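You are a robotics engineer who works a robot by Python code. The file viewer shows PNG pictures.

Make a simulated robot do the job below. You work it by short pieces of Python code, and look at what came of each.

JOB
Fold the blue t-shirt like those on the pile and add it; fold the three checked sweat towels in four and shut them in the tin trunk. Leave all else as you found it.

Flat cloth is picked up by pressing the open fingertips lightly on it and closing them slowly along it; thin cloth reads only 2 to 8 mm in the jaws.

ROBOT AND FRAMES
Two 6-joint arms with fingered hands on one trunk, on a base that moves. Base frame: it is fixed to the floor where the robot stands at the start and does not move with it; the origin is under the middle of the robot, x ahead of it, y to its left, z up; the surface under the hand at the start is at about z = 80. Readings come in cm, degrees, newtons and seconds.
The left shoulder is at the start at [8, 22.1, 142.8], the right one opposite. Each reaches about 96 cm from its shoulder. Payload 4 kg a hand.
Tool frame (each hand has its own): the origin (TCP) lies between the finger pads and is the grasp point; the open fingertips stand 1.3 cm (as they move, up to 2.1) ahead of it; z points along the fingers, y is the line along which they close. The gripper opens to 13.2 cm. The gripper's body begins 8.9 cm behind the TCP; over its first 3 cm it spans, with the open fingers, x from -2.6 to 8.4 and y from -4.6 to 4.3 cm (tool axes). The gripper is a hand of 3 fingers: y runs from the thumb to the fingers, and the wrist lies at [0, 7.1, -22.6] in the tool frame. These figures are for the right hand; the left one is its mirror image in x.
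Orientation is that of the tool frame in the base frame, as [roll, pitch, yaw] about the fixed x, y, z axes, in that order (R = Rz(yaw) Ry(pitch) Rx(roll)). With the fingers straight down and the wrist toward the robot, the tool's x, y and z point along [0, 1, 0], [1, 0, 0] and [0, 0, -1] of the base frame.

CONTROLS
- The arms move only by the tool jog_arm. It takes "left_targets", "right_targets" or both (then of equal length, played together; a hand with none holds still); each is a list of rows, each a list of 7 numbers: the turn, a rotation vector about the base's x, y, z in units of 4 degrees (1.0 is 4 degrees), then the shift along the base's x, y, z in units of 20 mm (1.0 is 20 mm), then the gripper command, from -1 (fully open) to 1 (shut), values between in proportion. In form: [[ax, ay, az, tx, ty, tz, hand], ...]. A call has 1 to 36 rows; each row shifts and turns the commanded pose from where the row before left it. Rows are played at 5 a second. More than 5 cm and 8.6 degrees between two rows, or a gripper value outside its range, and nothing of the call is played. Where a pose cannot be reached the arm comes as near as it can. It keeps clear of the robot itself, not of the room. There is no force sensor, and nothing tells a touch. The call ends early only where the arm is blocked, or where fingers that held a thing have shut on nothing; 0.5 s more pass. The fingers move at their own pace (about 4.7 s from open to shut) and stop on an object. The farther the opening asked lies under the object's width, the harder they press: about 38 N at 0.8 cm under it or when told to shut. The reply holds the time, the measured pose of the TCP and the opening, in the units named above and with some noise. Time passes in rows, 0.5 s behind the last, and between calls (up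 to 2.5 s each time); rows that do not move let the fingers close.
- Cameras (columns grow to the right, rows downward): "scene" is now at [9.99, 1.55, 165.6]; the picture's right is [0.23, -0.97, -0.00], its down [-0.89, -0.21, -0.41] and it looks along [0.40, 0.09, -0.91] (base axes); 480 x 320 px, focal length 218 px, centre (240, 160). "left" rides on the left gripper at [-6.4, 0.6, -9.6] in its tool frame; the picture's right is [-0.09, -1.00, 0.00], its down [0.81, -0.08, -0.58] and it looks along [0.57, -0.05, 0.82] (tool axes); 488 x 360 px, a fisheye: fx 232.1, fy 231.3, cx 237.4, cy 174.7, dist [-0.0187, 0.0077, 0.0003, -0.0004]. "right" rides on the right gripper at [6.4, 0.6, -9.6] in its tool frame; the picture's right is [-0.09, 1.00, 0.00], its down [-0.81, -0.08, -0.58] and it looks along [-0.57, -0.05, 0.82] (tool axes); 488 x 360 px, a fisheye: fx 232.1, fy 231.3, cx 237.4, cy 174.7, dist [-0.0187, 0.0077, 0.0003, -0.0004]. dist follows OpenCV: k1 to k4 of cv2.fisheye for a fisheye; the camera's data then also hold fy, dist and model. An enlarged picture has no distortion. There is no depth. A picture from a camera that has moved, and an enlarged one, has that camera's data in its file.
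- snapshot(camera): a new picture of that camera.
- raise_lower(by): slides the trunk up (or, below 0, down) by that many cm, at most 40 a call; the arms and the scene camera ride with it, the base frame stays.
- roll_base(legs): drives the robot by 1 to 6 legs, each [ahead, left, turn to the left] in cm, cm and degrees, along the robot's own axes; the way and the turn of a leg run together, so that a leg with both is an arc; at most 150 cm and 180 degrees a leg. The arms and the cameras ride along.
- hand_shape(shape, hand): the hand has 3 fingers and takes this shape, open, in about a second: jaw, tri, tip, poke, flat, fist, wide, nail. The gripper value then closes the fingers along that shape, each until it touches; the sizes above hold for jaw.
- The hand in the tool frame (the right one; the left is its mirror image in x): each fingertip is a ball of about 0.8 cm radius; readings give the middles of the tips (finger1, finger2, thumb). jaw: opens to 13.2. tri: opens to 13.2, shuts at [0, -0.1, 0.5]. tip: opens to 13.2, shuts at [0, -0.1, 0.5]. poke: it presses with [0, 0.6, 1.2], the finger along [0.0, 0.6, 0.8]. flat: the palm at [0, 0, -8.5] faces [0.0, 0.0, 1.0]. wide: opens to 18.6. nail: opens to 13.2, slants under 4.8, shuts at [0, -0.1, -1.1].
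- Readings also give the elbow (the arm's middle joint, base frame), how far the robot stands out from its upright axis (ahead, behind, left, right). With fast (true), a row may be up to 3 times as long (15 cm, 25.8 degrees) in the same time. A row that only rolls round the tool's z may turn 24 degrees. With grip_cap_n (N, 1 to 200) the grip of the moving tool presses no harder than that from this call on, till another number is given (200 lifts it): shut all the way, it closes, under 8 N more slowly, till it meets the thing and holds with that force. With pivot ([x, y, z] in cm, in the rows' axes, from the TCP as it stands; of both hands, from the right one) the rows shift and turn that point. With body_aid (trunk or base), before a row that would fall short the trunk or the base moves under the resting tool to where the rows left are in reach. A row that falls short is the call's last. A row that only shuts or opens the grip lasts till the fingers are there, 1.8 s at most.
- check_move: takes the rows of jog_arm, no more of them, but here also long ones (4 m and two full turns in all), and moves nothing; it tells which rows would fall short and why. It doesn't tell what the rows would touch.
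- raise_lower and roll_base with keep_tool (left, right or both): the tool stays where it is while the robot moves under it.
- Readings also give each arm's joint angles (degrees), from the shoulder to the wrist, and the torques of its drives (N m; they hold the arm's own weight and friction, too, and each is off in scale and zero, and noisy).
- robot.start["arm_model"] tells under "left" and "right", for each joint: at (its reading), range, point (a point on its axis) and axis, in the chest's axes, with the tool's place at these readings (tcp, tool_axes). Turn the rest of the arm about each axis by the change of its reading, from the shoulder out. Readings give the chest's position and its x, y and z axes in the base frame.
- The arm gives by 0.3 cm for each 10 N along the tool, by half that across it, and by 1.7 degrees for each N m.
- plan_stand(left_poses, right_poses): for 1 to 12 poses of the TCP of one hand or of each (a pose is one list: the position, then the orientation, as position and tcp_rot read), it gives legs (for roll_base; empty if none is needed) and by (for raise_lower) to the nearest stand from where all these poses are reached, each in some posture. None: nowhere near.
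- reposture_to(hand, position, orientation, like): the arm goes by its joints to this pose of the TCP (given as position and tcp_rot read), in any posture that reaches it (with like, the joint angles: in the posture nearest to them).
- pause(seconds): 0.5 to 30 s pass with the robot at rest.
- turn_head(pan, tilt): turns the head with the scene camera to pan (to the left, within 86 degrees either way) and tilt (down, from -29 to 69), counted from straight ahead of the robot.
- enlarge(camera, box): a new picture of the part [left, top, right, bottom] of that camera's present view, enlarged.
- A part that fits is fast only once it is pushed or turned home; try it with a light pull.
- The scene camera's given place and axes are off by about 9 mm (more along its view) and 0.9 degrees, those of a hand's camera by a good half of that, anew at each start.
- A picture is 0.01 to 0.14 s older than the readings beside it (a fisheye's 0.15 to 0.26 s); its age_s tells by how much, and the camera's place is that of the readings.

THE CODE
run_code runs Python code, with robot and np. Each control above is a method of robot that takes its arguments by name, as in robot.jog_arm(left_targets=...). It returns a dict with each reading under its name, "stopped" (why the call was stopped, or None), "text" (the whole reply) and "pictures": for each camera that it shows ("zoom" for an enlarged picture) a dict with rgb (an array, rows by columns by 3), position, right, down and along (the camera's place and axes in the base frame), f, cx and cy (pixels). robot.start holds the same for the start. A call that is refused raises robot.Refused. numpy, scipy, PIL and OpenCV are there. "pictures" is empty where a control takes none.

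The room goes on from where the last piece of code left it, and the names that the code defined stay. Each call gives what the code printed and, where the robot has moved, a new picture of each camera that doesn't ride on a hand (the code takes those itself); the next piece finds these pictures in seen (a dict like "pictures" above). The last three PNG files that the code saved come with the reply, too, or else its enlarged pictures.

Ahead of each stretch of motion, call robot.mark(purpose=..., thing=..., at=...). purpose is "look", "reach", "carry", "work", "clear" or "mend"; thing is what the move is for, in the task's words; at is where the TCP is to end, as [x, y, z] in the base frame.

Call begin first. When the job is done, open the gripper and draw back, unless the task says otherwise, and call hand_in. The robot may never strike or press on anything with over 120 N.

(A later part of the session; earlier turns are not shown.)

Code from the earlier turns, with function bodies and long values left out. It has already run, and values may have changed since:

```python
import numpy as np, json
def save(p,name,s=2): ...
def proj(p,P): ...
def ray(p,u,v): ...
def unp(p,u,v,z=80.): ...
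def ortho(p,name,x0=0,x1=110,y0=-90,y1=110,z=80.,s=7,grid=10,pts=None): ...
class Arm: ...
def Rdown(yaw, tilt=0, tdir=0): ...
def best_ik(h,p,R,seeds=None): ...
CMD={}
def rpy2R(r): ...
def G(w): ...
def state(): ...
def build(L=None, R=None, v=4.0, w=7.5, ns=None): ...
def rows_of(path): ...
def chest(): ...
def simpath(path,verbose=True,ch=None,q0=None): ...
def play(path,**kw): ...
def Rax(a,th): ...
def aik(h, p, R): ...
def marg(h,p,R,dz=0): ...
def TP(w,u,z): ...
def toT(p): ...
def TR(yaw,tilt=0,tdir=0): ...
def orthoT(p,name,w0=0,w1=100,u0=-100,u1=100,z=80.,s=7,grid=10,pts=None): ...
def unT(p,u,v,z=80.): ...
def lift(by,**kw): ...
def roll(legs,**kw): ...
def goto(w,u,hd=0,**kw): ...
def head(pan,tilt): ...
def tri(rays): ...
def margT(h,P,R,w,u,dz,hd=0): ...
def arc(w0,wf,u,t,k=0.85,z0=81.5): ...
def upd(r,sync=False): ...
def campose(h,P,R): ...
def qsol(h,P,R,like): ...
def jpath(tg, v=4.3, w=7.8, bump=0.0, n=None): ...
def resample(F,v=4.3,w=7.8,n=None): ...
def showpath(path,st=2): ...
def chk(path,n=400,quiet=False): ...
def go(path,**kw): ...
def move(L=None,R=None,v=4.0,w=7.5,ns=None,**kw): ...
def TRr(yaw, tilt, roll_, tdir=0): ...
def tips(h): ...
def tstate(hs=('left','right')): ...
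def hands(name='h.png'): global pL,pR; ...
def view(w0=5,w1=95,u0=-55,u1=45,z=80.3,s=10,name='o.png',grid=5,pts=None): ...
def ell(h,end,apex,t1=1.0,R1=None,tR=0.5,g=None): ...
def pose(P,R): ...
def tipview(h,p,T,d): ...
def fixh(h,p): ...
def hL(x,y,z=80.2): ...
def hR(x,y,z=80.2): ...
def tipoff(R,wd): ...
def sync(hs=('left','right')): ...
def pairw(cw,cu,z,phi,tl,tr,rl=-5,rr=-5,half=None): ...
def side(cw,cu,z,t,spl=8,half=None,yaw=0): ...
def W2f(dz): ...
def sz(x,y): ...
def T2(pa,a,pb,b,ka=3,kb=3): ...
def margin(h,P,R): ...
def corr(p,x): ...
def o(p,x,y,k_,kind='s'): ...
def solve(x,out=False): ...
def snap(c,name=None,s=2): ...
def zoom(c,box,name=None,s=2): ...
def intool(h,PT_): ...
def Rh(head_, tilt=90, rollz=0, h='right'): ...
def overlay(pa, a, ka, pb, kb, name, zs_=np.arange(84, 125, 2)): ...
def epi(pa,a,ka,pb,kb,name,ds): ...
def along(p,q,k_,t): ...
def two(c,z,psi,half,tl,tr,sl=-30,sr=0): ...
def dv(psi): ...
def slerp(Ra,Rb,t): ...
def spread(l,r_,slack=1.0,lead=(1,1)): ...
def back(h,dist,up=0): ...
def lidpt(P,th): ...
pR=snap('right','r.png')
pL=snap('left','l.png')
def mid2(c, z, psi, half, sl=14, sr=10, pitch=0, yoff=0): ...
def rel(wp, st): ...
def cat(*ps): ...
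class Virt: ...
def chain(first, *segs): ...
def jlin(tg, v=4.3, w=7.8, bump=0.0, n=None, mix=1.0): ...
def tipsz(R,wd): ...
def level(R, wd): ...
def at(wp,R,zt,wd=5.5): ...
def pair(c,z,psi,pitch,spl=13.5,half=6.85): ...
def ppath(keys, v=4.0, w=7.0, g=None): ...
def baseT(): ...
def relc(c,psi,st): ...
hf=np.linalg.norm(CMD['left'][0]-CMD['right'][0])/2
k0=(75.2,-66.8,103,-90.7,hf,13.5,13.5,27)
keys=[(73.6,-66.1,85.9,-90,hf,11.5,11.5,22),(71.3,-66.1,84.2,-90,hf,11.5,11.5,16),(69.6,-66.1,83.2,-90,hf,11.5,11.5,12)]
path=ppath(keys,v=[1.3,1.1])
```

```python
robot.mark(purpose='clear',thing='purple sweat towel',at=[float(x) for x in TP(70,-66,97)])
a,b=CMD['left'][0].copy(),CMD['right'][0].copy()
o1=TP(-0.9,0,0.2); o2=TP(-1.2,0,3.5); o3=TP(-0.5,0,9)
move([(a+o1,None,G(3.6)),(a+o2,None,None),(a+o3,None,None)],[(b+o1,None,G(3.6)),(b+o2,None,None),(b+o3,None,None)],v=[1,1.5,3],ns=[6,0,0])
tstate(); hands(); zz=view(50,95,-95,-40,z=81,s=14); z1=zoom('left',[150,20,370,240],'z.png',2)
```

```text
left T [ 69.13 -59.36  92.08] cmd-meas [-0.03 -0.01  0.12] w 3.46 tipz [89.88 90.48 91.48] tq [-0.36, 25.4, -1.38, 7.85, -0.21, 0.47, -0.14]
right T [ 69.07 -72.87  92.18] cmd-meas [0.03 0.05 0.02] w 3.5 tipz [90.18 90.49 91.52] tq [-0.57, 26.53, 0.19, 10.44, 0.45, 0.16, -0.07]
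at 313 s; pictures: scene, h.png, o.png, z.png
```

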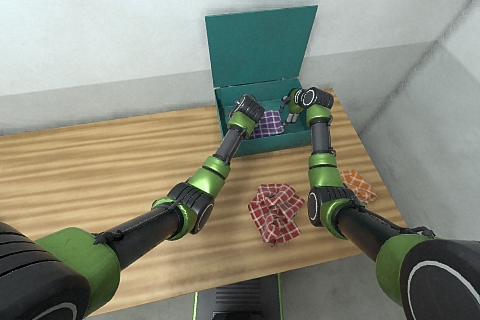

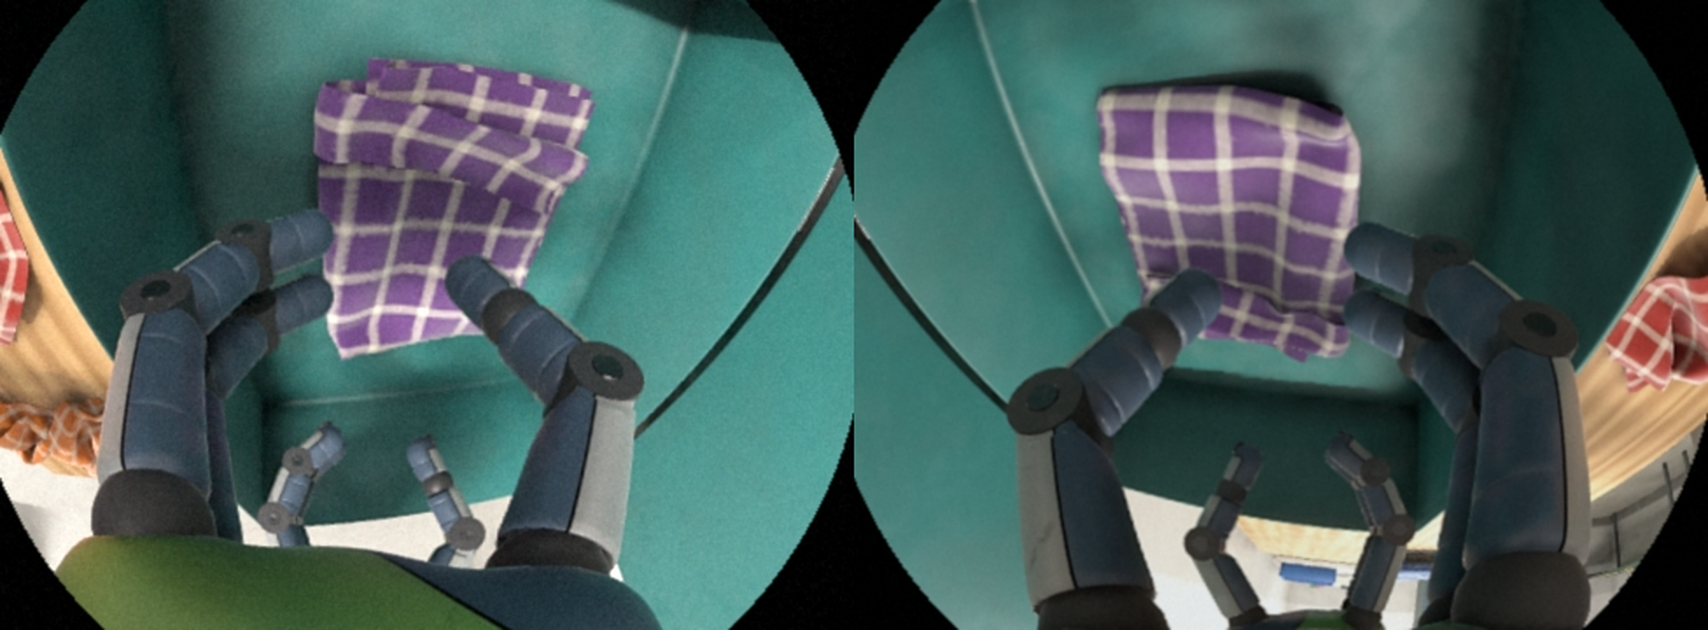

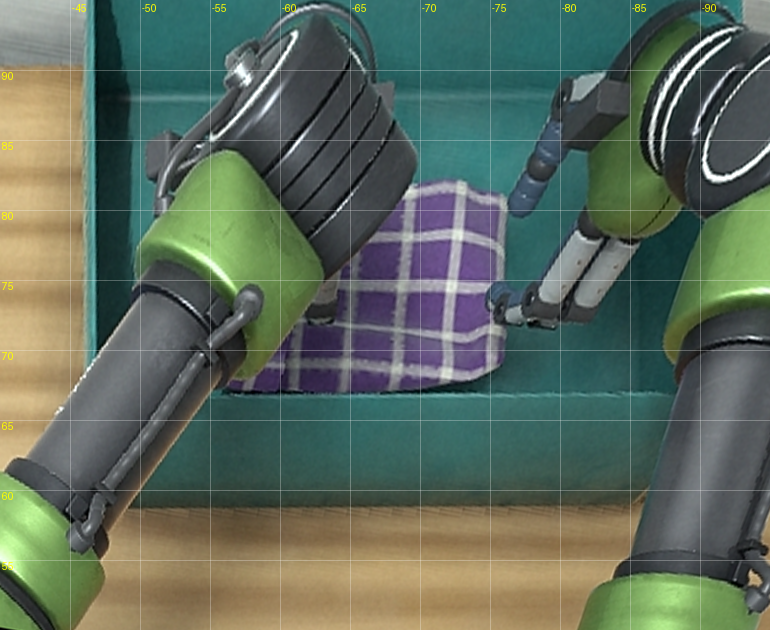

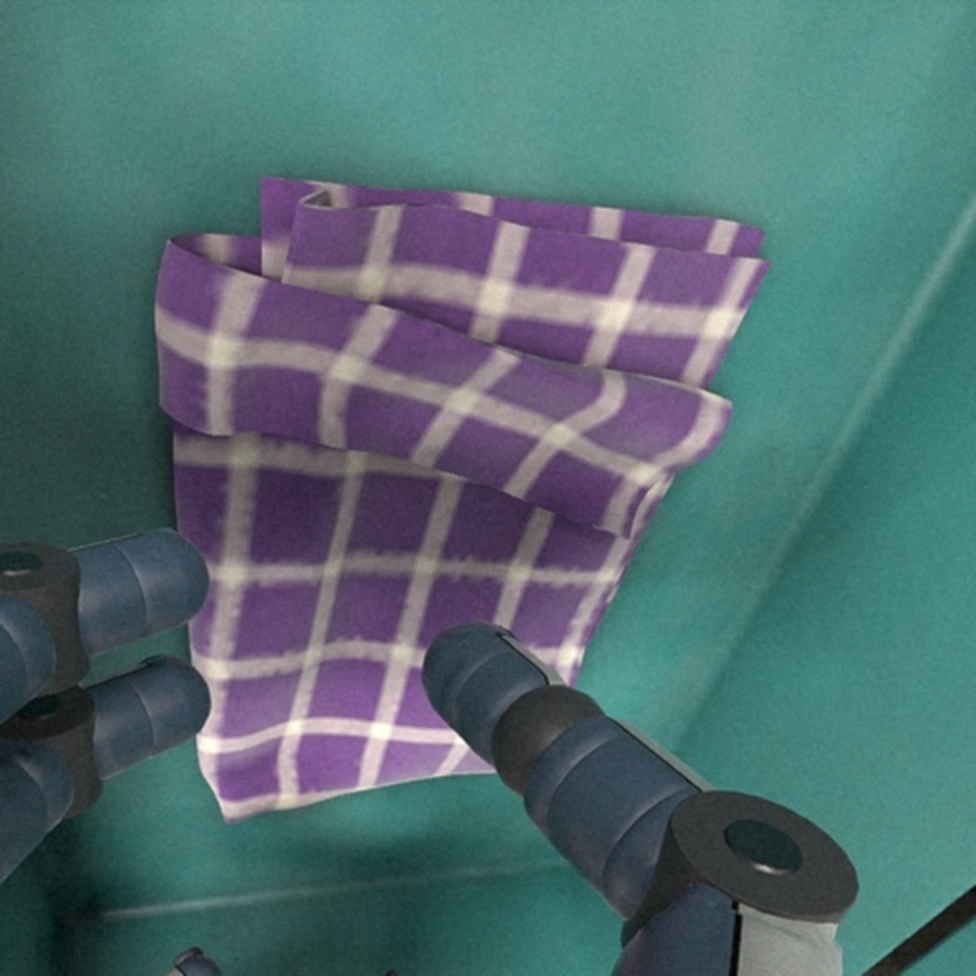

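```python
z1=zoom('left',[150,10,370,230],'z.png',2)
orthoT(z1,'o.png',62,88,-80,-50,81.3,34,2)
z2=zoom('right',[110,20,320,230],'z2.png',2)
z3=zoom('left',[165,25,255,115],'z3.png',2)
```

```text
at 313 s; pictures: o.png, z2.png, z3.png
```

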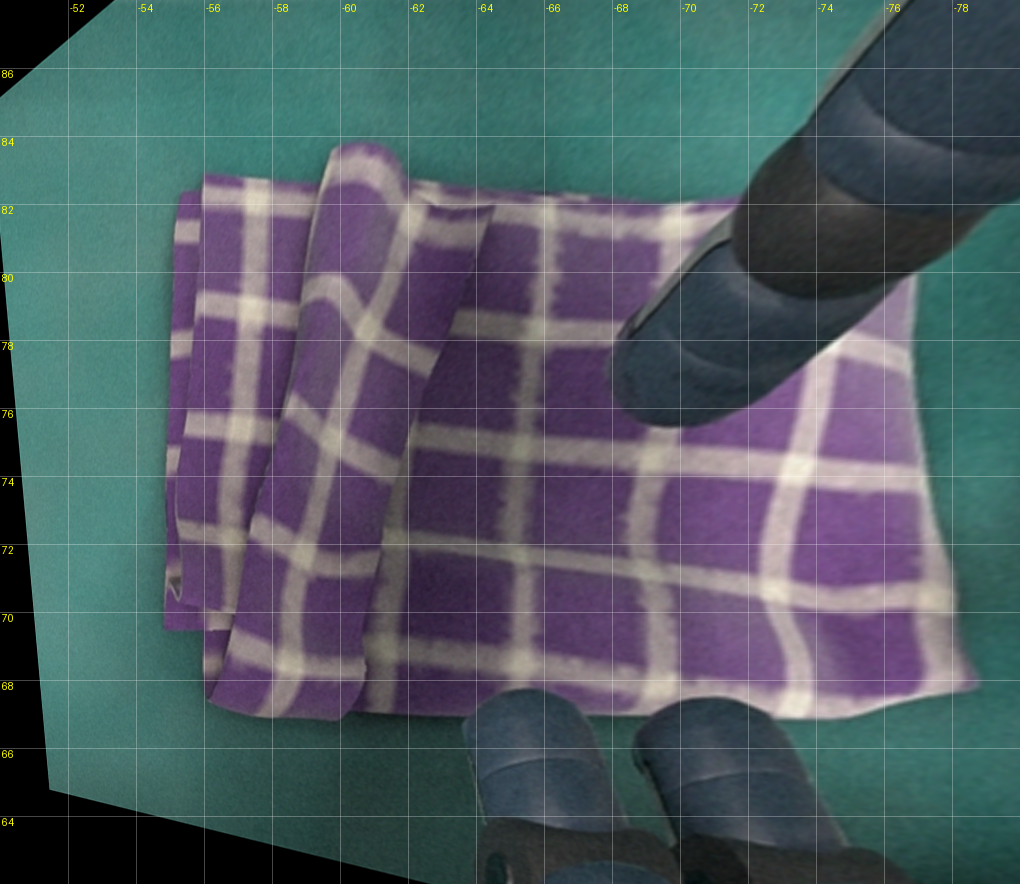

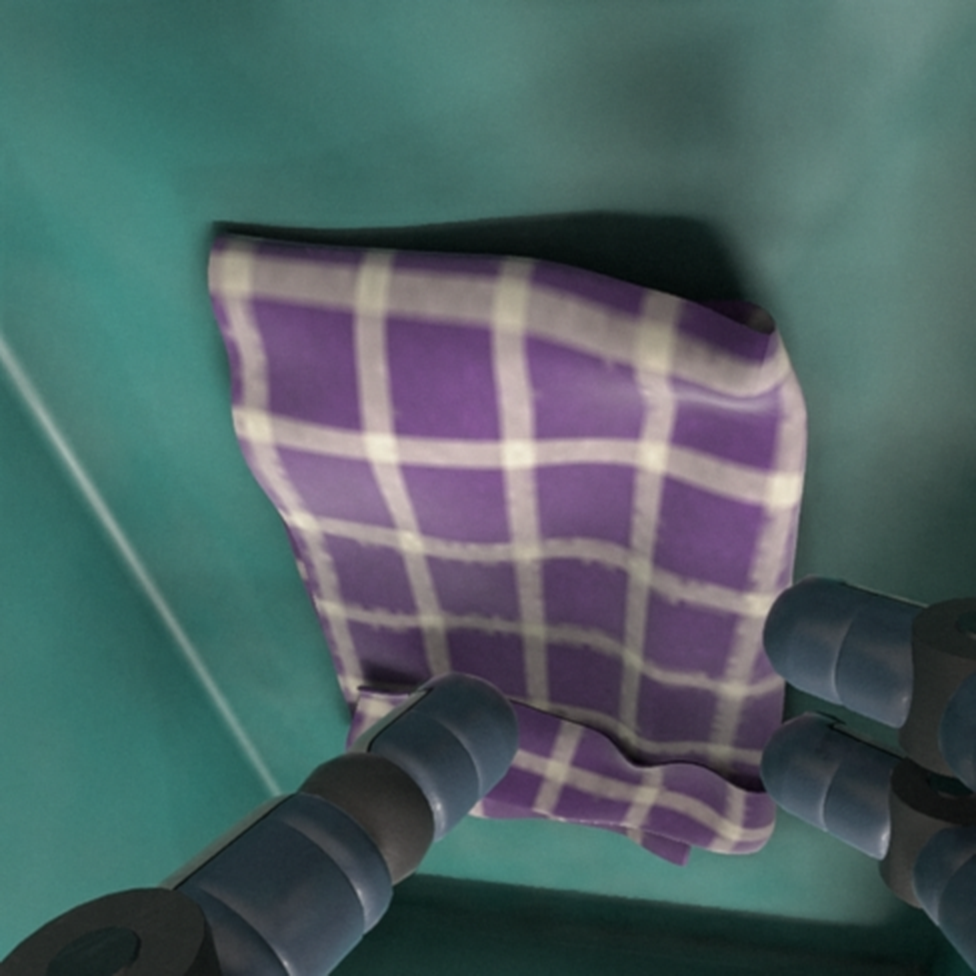

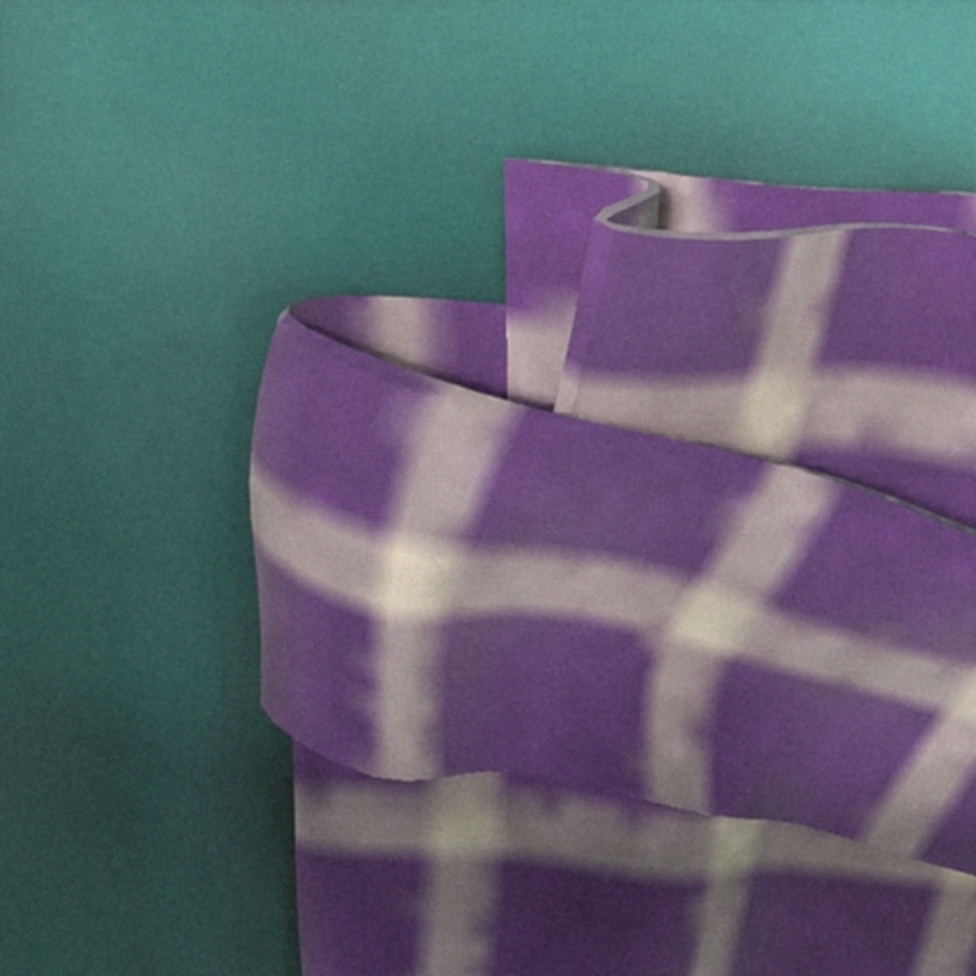

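```python
z3=zoom('left',[275,45,355,125],'z3.png',2)
z2=zoom('right',[150,135,230,215],'z2.png',2)
```

```text
at 313 s; pictures: z3.png, z2.png
```

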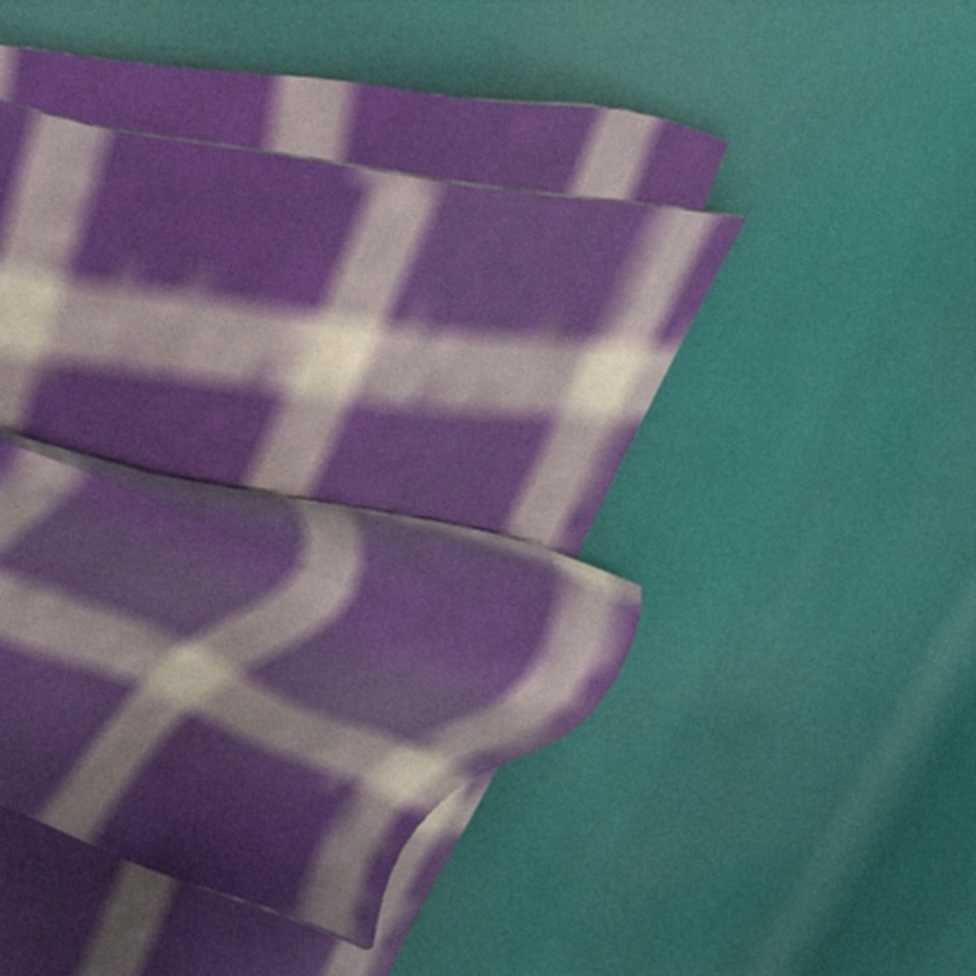

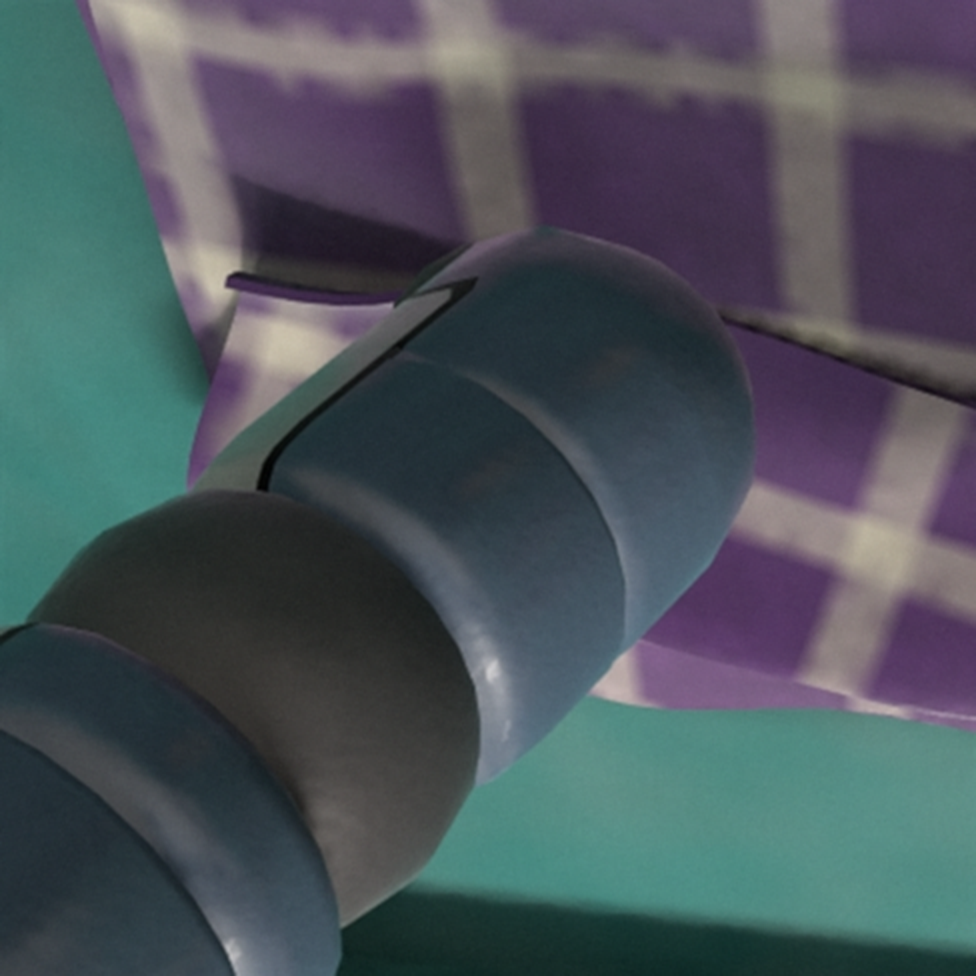

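```python
RRp=level(TR(-90,8,0),4.0)
print('R tips',tipsz(RRp,5.5), toT(RRp[:,2]).round(2))
def Lst(lean,pitch): return mid2((0,0),0,-90,0,lean,0,pitch)[0][1]
for lean in(-10,-15,-20):
  for pitch in (5,10):
    R_=Lst(lean,pitch)
    print(lean,pitch,tipsz(R_,0).round(2),[round(margin('left',TP(69.4,u_,82.3),R_)) for u_ in(-58.5,-53)],'cam edge',toT(R_@[-8.4,.6,-9.6]).round(1),'wrist',toT(R_@[0,7.1,-22.6]).round(1))
for t_ in (0,8,15):
    R_=level(TR(-90,t_,0),4.0)
    print(t_,[round(margin('right',TP(*p),R_)) for p in[(74.8,-74.6,82),(74.8,-78,82),(74.8,-66,95),(74.8,-55,107),(74.8,-60,107)]])
RLs=Lst(-15,8)
p0=build([(TP(69.4,-58.5,86),RLs,G(0))],[(TP(74.8,-74.6,86),RRp,G(5.5))],v=3)
pp=chain(p0,lambda:build([(TP(69.4,-58.5,82.3),None,None)],[(TP(74.8,-74.6,82),None,None)]))
simpath(pp); chk(pp)
```

```text
R tips [-0.97296518 -1.30666272 -1.3747275 ] [ 0.14 -0.04 -0.99]
-10 5 [-1.57 -1.15 -1.13] [-99, 20] cam edge [-1.5  6.6 10.8] wrist [-9.  -3.9 21.6]
-10 10 [-1.63 -1.22 -1.05] [-99, 25] cam edge [-2.5  6.6 10.6] wrist [-10.9  -3.9  20.7]
-15 5 [-1.66 -1.04 -1.13] [-99, 2] cam edge [-1.6  5.6 11.4] wrist [-9.  -5.8 21.1]
-15 10 [-1.72 -1.11 -1.04] [-99, 14] cam edge [-2.6  5.6 11.2] wrist [-10.8  -5.8  20.3]
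-20 5 [-1.75 -0.93 -1.11] [-99, -99] cam edge [-1.6  4.6 11.8] wrist [-8.9 -7.7 20.5]
-20 10 [-1.81 -1.   -1.03] [-99, -99] cam edge [-2.7  4.6 11.6] wrist [-10.7  -7.7  19.7]
0 [-99, -99, -99, 21, 19]
8 [-99, -99, 14, 21, 18]
15 [-99, -99, 32, 23, 20]
left rows 14 maxerr 2.84 bad [12, 13] qmin [ -32.   28.    0.   18.  -55.  -54. -130.] qmax [ -27.   51.    0.   67.  -30.  -50. -112.] end [ -32.   48.    0.   19.  -54.  -50. -112.] step 10
right rows 14 maxerr 6.38 bad [9, 10, 11, 12, 13] qmin [  3.  26.   0.   6.  31. -72.  58.] qmax [  4.  59.   0.  70.  50. -52. 152.] end [  3.  57.   0.   6.  38. -69.  58.] step 18
left hand would fall short: row 14 (row 14: the arm is stretched; short by 3.4 cm and 0.0 degrees; the last pose is in reach with the trunk moved by -5.0 cm; with body_aid the robot looks for a place from which the rows are in reach)
right hand would fall short: row 10, 11, 12, 13, 14 (row 10: the arm is stretched; short by 0.7 cm and 7.0 degrees; the last pose is in reach with the trunk moved by -15.0 cm; with body_aid the robot looks for a place from which the rows are in reach)
at 313 s; pictures: scene
```

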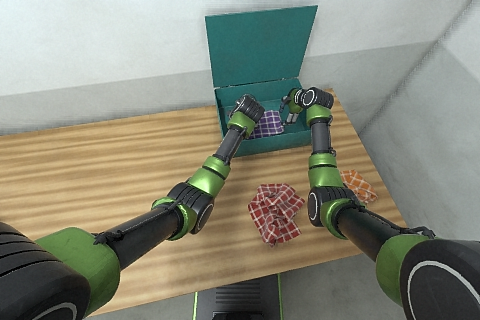

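```python
res=[]
for t_ in (10,18):
 R_=level(TR(-90,t_,0),4.0); RL_=Lst(-15,10)
 for ub,hd in [(-41.4,-11),(-50,-11),(-58,-11),(-50,0),(-56,0),(-62,0),(-56,-5)]:
  for dz in (1,-4,-8,-12):
    m=[margT('right',TP(*p),R_,2,ub,dz,hd) for p in[(74.8,-74.6,82),(74.8,-77,83),(74.8,-62,107),(74.8,-56,103)]]+[margT('left',TP(69.4,u_,z_),RL_,2,ub,dz,hd) for u_,z_ in((-58.5,82.3),(-53,82.3),(-53,100))]
    res.append((round(min(m)),t_,ub,hd,dz,np.round(m).astype(int).tolist()))
res.sort(key=lambda x:-x[0])
for x in res[:14]: print(x)
print([x for x in res if x[2]==-41.4])
```

```text
(15, 18, -56, 0, 1, [24, 27, 23, 32, 21, 35, 15])
(14, 18, -50, 0, -4, [37, 35, 14, 22, 20, 37, 17])
(12, 18, -50, -11, -4, [12, 14, 19, 27, 41, 34, 15])
(12, 18, -50, -11, -8, [28, 29, 16, 23, 35, 29, 12])
(11, 10, -50, 0, -4, [24, 25, 11, 19, 20, 37, 17])
(11, 10, -56, 0, -4, [27, 29, 15, 23, 38, 30, 11])
(11, 18, -41.4, -11, -8, [17, 16, 11, 18, 27, 39, 20])
(11, 18, -56, 0, -4, [39, 37, 17, 26, 38, 30, 11])
(10, 10, -56, -5, -4, [12, 16, 17, 26, 35, 28, 10])
(10, 18, -50, 0, -8, [31, 29, 10, 17, 33, 32, 14])
(10, 18, -56, -5, -4, [31, 33, 20, 28, 35, 28, 10])
(9, 18, -62, 0, 1, [24, 28, 27, 37, 36, 30, 9])
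(8, 10, -50, -11, -12, [21, 21, 11, 18, 30, 24, 8])
(8, 10, -56, 0, -8, [31, 29, 11, 19, 31, 24, 8])
[(11, 18, -41.4, -11, -8, [17, 16, 11, 18, 27, 39, 20]), (8, 18, -41.4, -11, -12, [29, 28, 8, 14, 36, 34, 17]), (-99, 10, -41.4, -11, 1, [-99, -99, 18, 25, -99, 14, 28]), (-99, 10, -41.4, -11, -4, [-99, -99, 13, 20, 9, 34, 24]), (-99, 10, -41.4, -11, -8, [-99, -99, 9, 16, 27, 39, 20]), (-99, 10, -41.4, -11, -12, [1, -99, 6, 12, 36, 34, 17]), (-99, 18, -41.4, -11, 1, [-99, -99, 20, 27, -99, 14, 28]), (-99, 18, -41.4, -11, -4, [-99, -99, 15, 22, 9, 34, 24])]
at 313 s; pictures: none, as the robot has not moved
```

```python
RRp=level(TR(-90,18,0),4.0); RLs=Lst(-15,10)
p0=build([(TP(69.4,-58.3,94.5),RLs,G(0.6))],[(TP(74.8,-74.6,94.5),RRp,G(5.5))],v=3,ns=[12])
pp=chain(p0,lambda:build([(TP(69.4,-58.3,91.3),None,None)],[(TP(74.8,-74.6,91),None,None)]))
simpath(pp)
if chk(pp):
    robot.mark(purpose='mend',thing='purple sweat towel',at=[float(x) for x in TP(74.8,-74.6,82)])
    if go(p0):
        lift(-9); tstate(); hands(); zz=view(50,95,-95,-40,z=81,s=14)
```

```text
left rows 14 maxerr 0.01 bad [] qmin [ -33.   28.    0.   42.  -49.  -66. -131.] qmax [ -27.   43.    0.   69.  -29.  -52. -125.] end [ -33.   43.    0.   42.  -49.  -62. -125.] step 8
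right rows 14 maxerr 0.00 bad [] qmin [  3.  26.   0.  31.  30. -84.  61.] qmax [  4.  49.   0.  72.  43. -52. 153.] end [  3.  49.   0.  31.  40. -78.  61.] step 11
every row is in reach
left T [ 69.41 -58.3   85.53] cmd-meas [0. 0. 0.] w 0.68 tipz [84.35 83.73 84.53] tq [-0.06, 29.8, -0.5, 7.33, -0.64, 0.36, -0.09]
right T [ 74.83 -74.69  85.58] cmd-meas [0. 0. 0.] w 5.4 tipz [85.02 84.13 84.09] tq [-0.07, 31.95, -0.82, 8.17, 0.56, 0.03, -0.27]
at 318 s; pictures: scene, h.png, o.png
```

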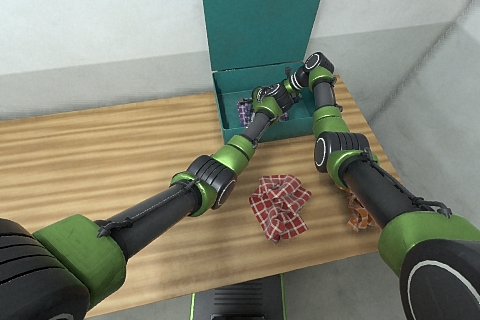

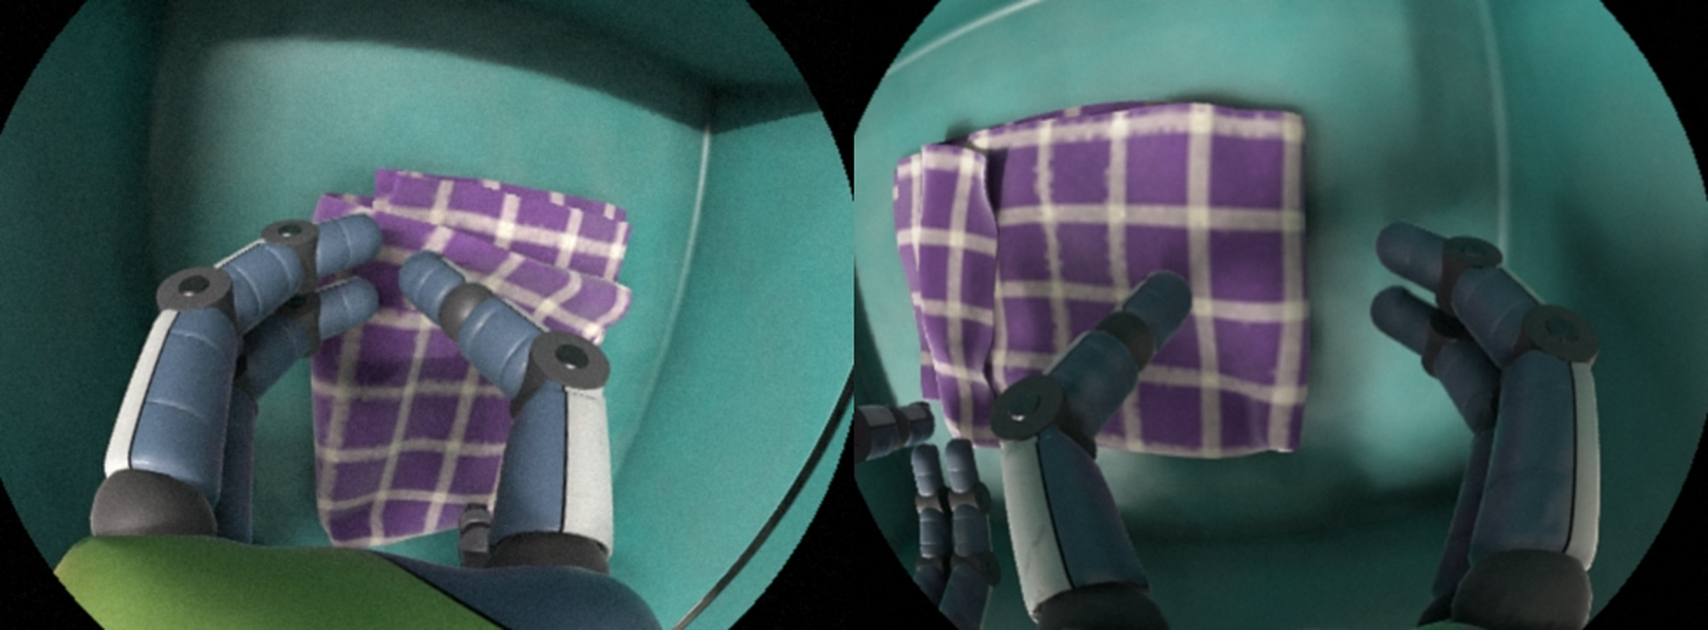

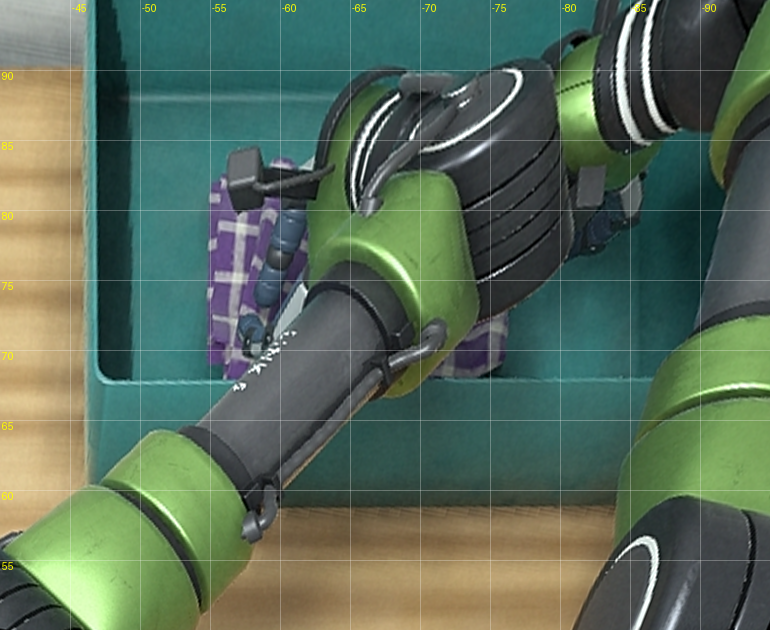

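```python
z1=zoom('right',[5,40,285,320],'z.png',2)
orthoT(z1,'o.png',62,88,-82,-50,81.8,30,2,pts=None)
print(tips('left').round(1)); print(tips('right').round(1))
print('crease/stripe w74',T2(pR,(1293-854,315),pL,(440,523),1.75,1.75))
z2=zoom('left',[150,80,370,300],'z2.png',2)
orthoT(z2,'o2.png',62,88,-82,-50,81.8,30,2,pts=None)
```

```text
[[ 68.4 -57.   85.2]
 [ 68.5 -59.4  84.5]
 [ 70.7 -58.2  85.3]]
[[ 76.1 -78.2  85.8]
 [ 73.9 -78.2  84.9]
 [ 75.  -71.1  84.9]]
crease/stripe w74 (array([ 73.6, -74.8,  82.6]), 0.46)
at 318 s; pictures: o.png, z2.png, o2.png
```

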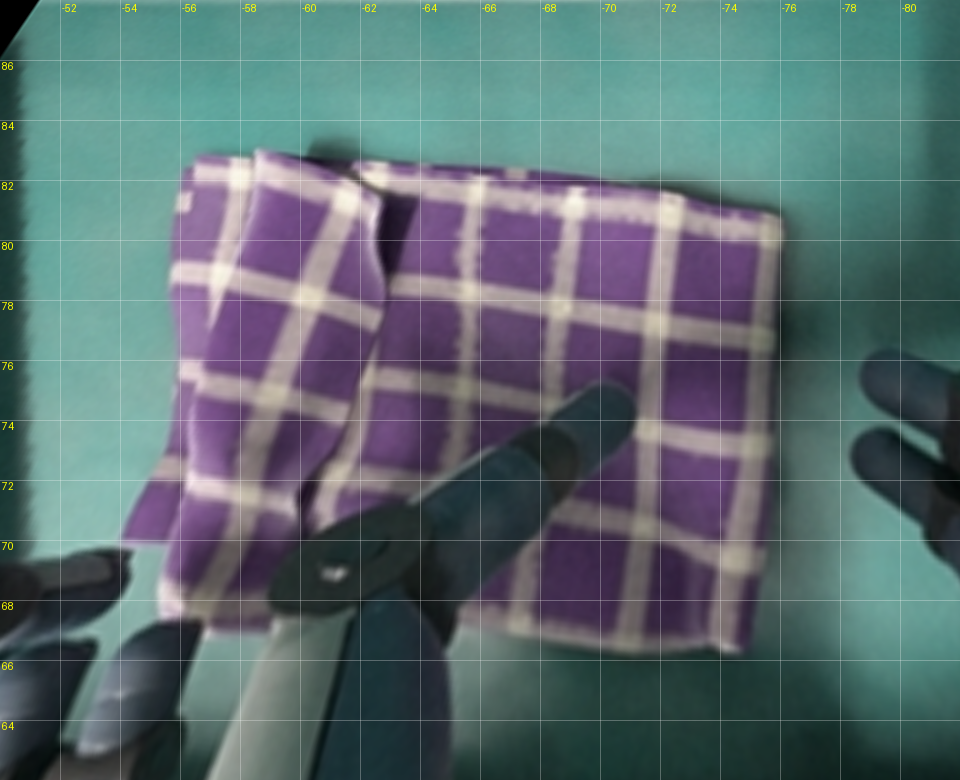

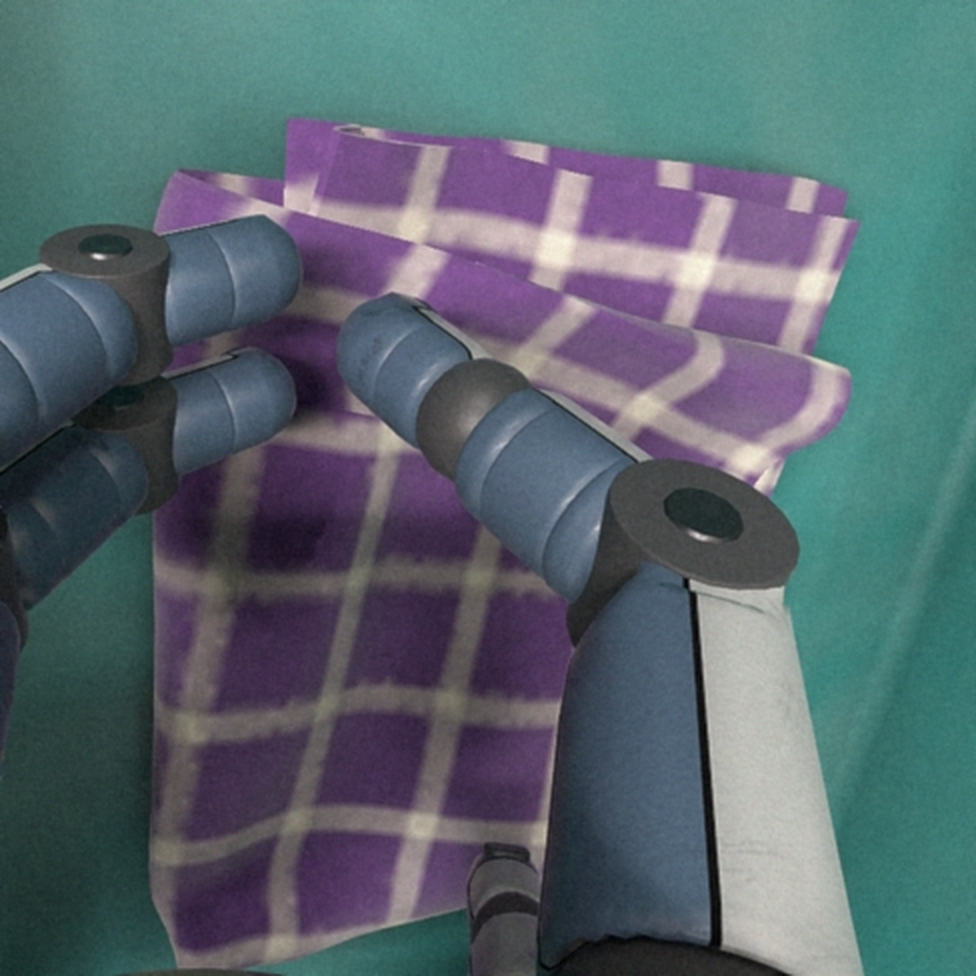

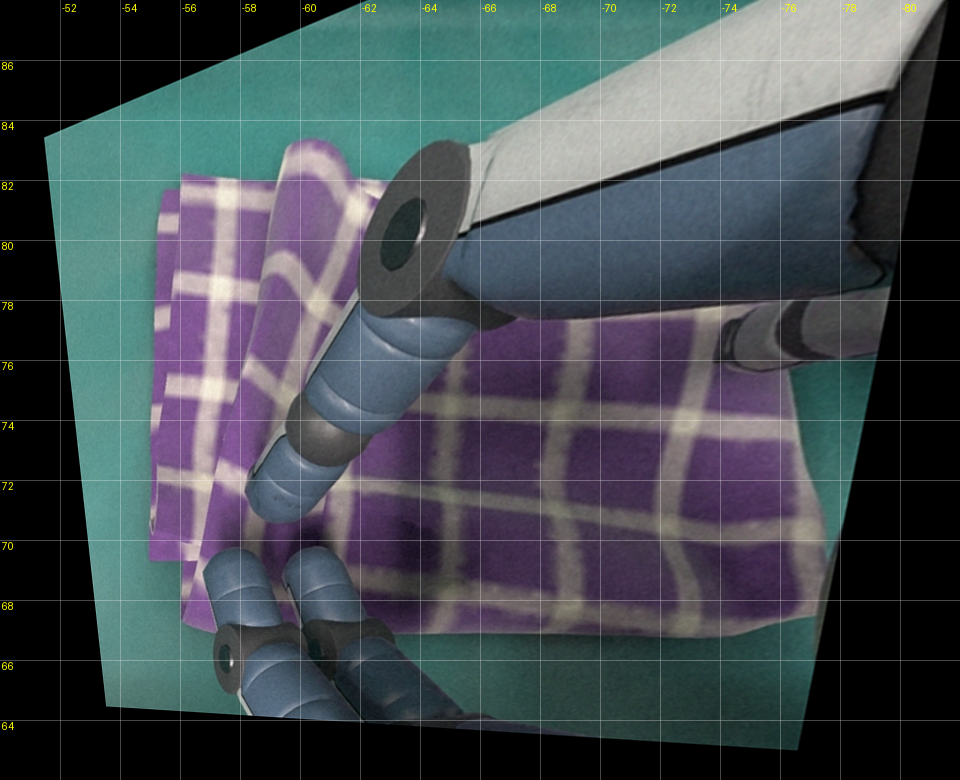

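```python
R0=CMD['right'][1]; y=R0[:,1]; ax=np.cross(y,[0,0,1.]); ax/=np.linalg.norm(ax)
R1=Rax(ax,np.radians(-3.0))@R0; print(tipsz(R1,5.4))
zt=80.45-tipsz(R1,5.4).min()
move(None,[(TP(74.1,-74.1,83.5),R1,None),(TP(74.1,-74.1,zt),None,None)],v=[1.5,0.8])
tstate(); hands()
```

```text
[-0.81949791 -1.56309148 -1.2855539 ]
left T [ 69.38 -58.28  85.49] cmd-meas [ 0.04 -0.02  0.04] w 0.68 tipz [84.31 83.69 84.49] tq [-0.11, 30.36, -0.65, 7.6, -0.62, 0.35, -0.04]
right T [ 74.07 -74.1   82.21] cmd-meas [ 0.03  0.   -0.2 ] w 5.4 tipz [81.46 80.58 80.91] tq [0.41, 28.74, 0.25, 6.33, 0.1, -0.16, -0.12]
at 319 s; pictures: scene, h.png
```

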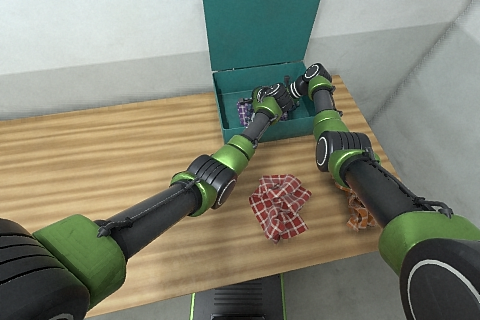

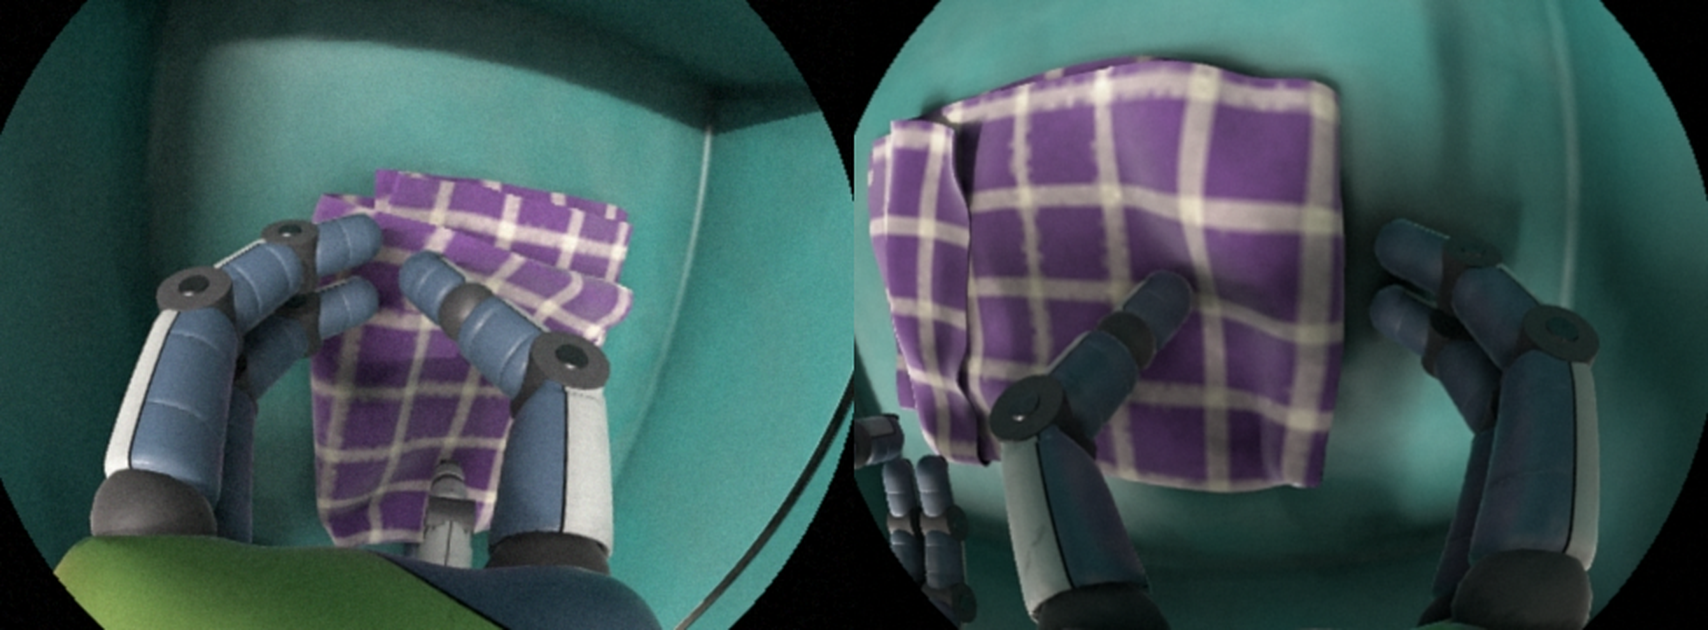

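```python
move(None,[(CMD['right'][0]-[0,0,0.1],None,1.0),None],ns=[11,2])
tstate(); hands()
```

```text
left T [ 69.39 -58.21  85.46] cmd-meas [ 0.03 -0.09  0.07] w 0.68 tipz [84.28 83.66 84.46] tq [-0.37, 29.51, -0.3, 7.96, -0.45, 0.13, -0.01]
right T [ 74.12 -74.13  81.98] cmd-meas [-0.02  0.03 -0.07] w 1.37 tipz [81.41 80.53 81.23] tq [-1.58, 28.77, 0.04, 7.24, 0.6, -0.25, -0.14]
at 324 s; pictures: scene, h.png
```

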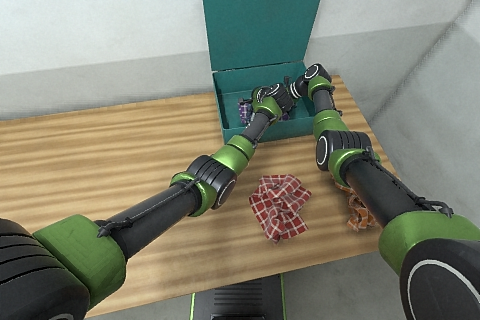

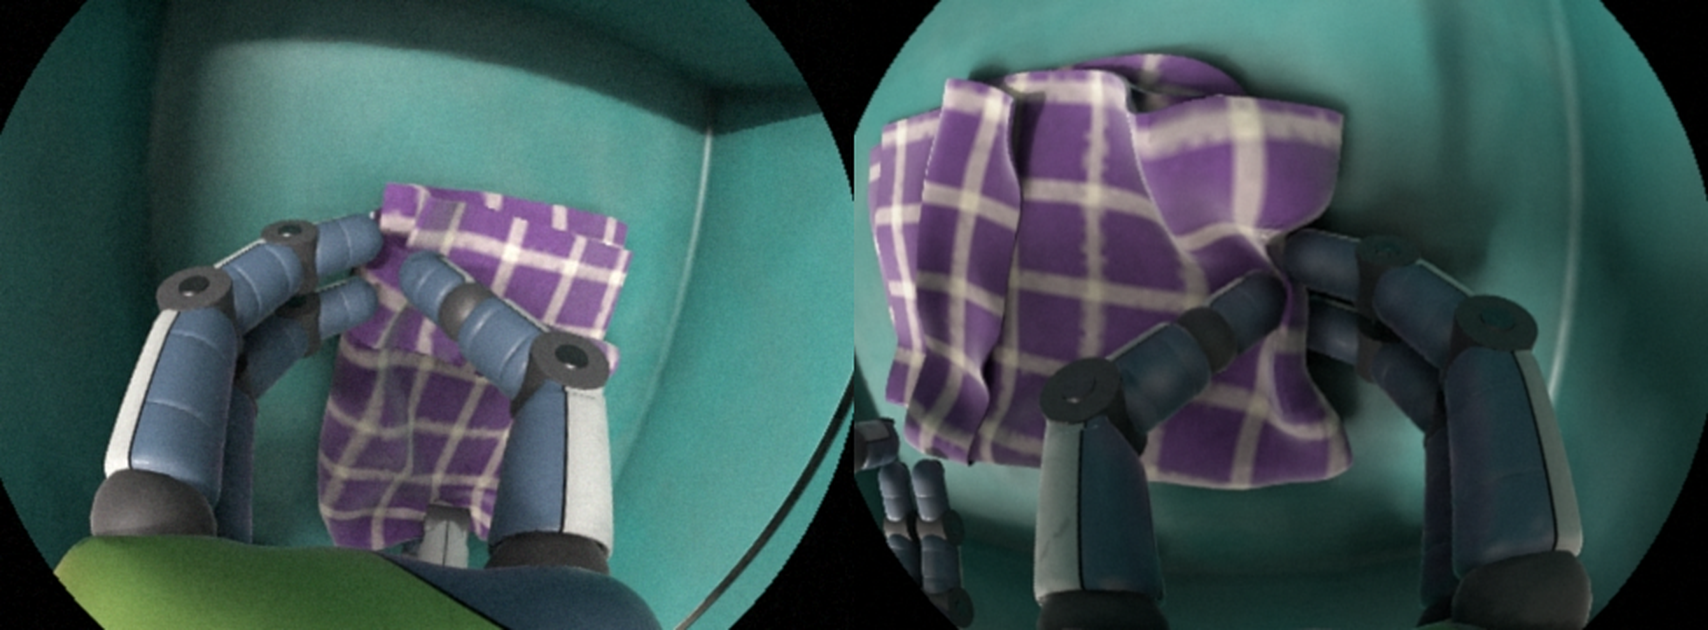

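```python
z2=zoom('left',[150,80,370,300],'z2.png',2)
orthoT(z2,'o2.png',62,88,-82,-50,82.0,30,2,pts=None)
z1=zoom('right',[5,20,305,320],'z.png',2)
```

```text
at 324 s; pictures: z2.png, o2.png, z.png
```

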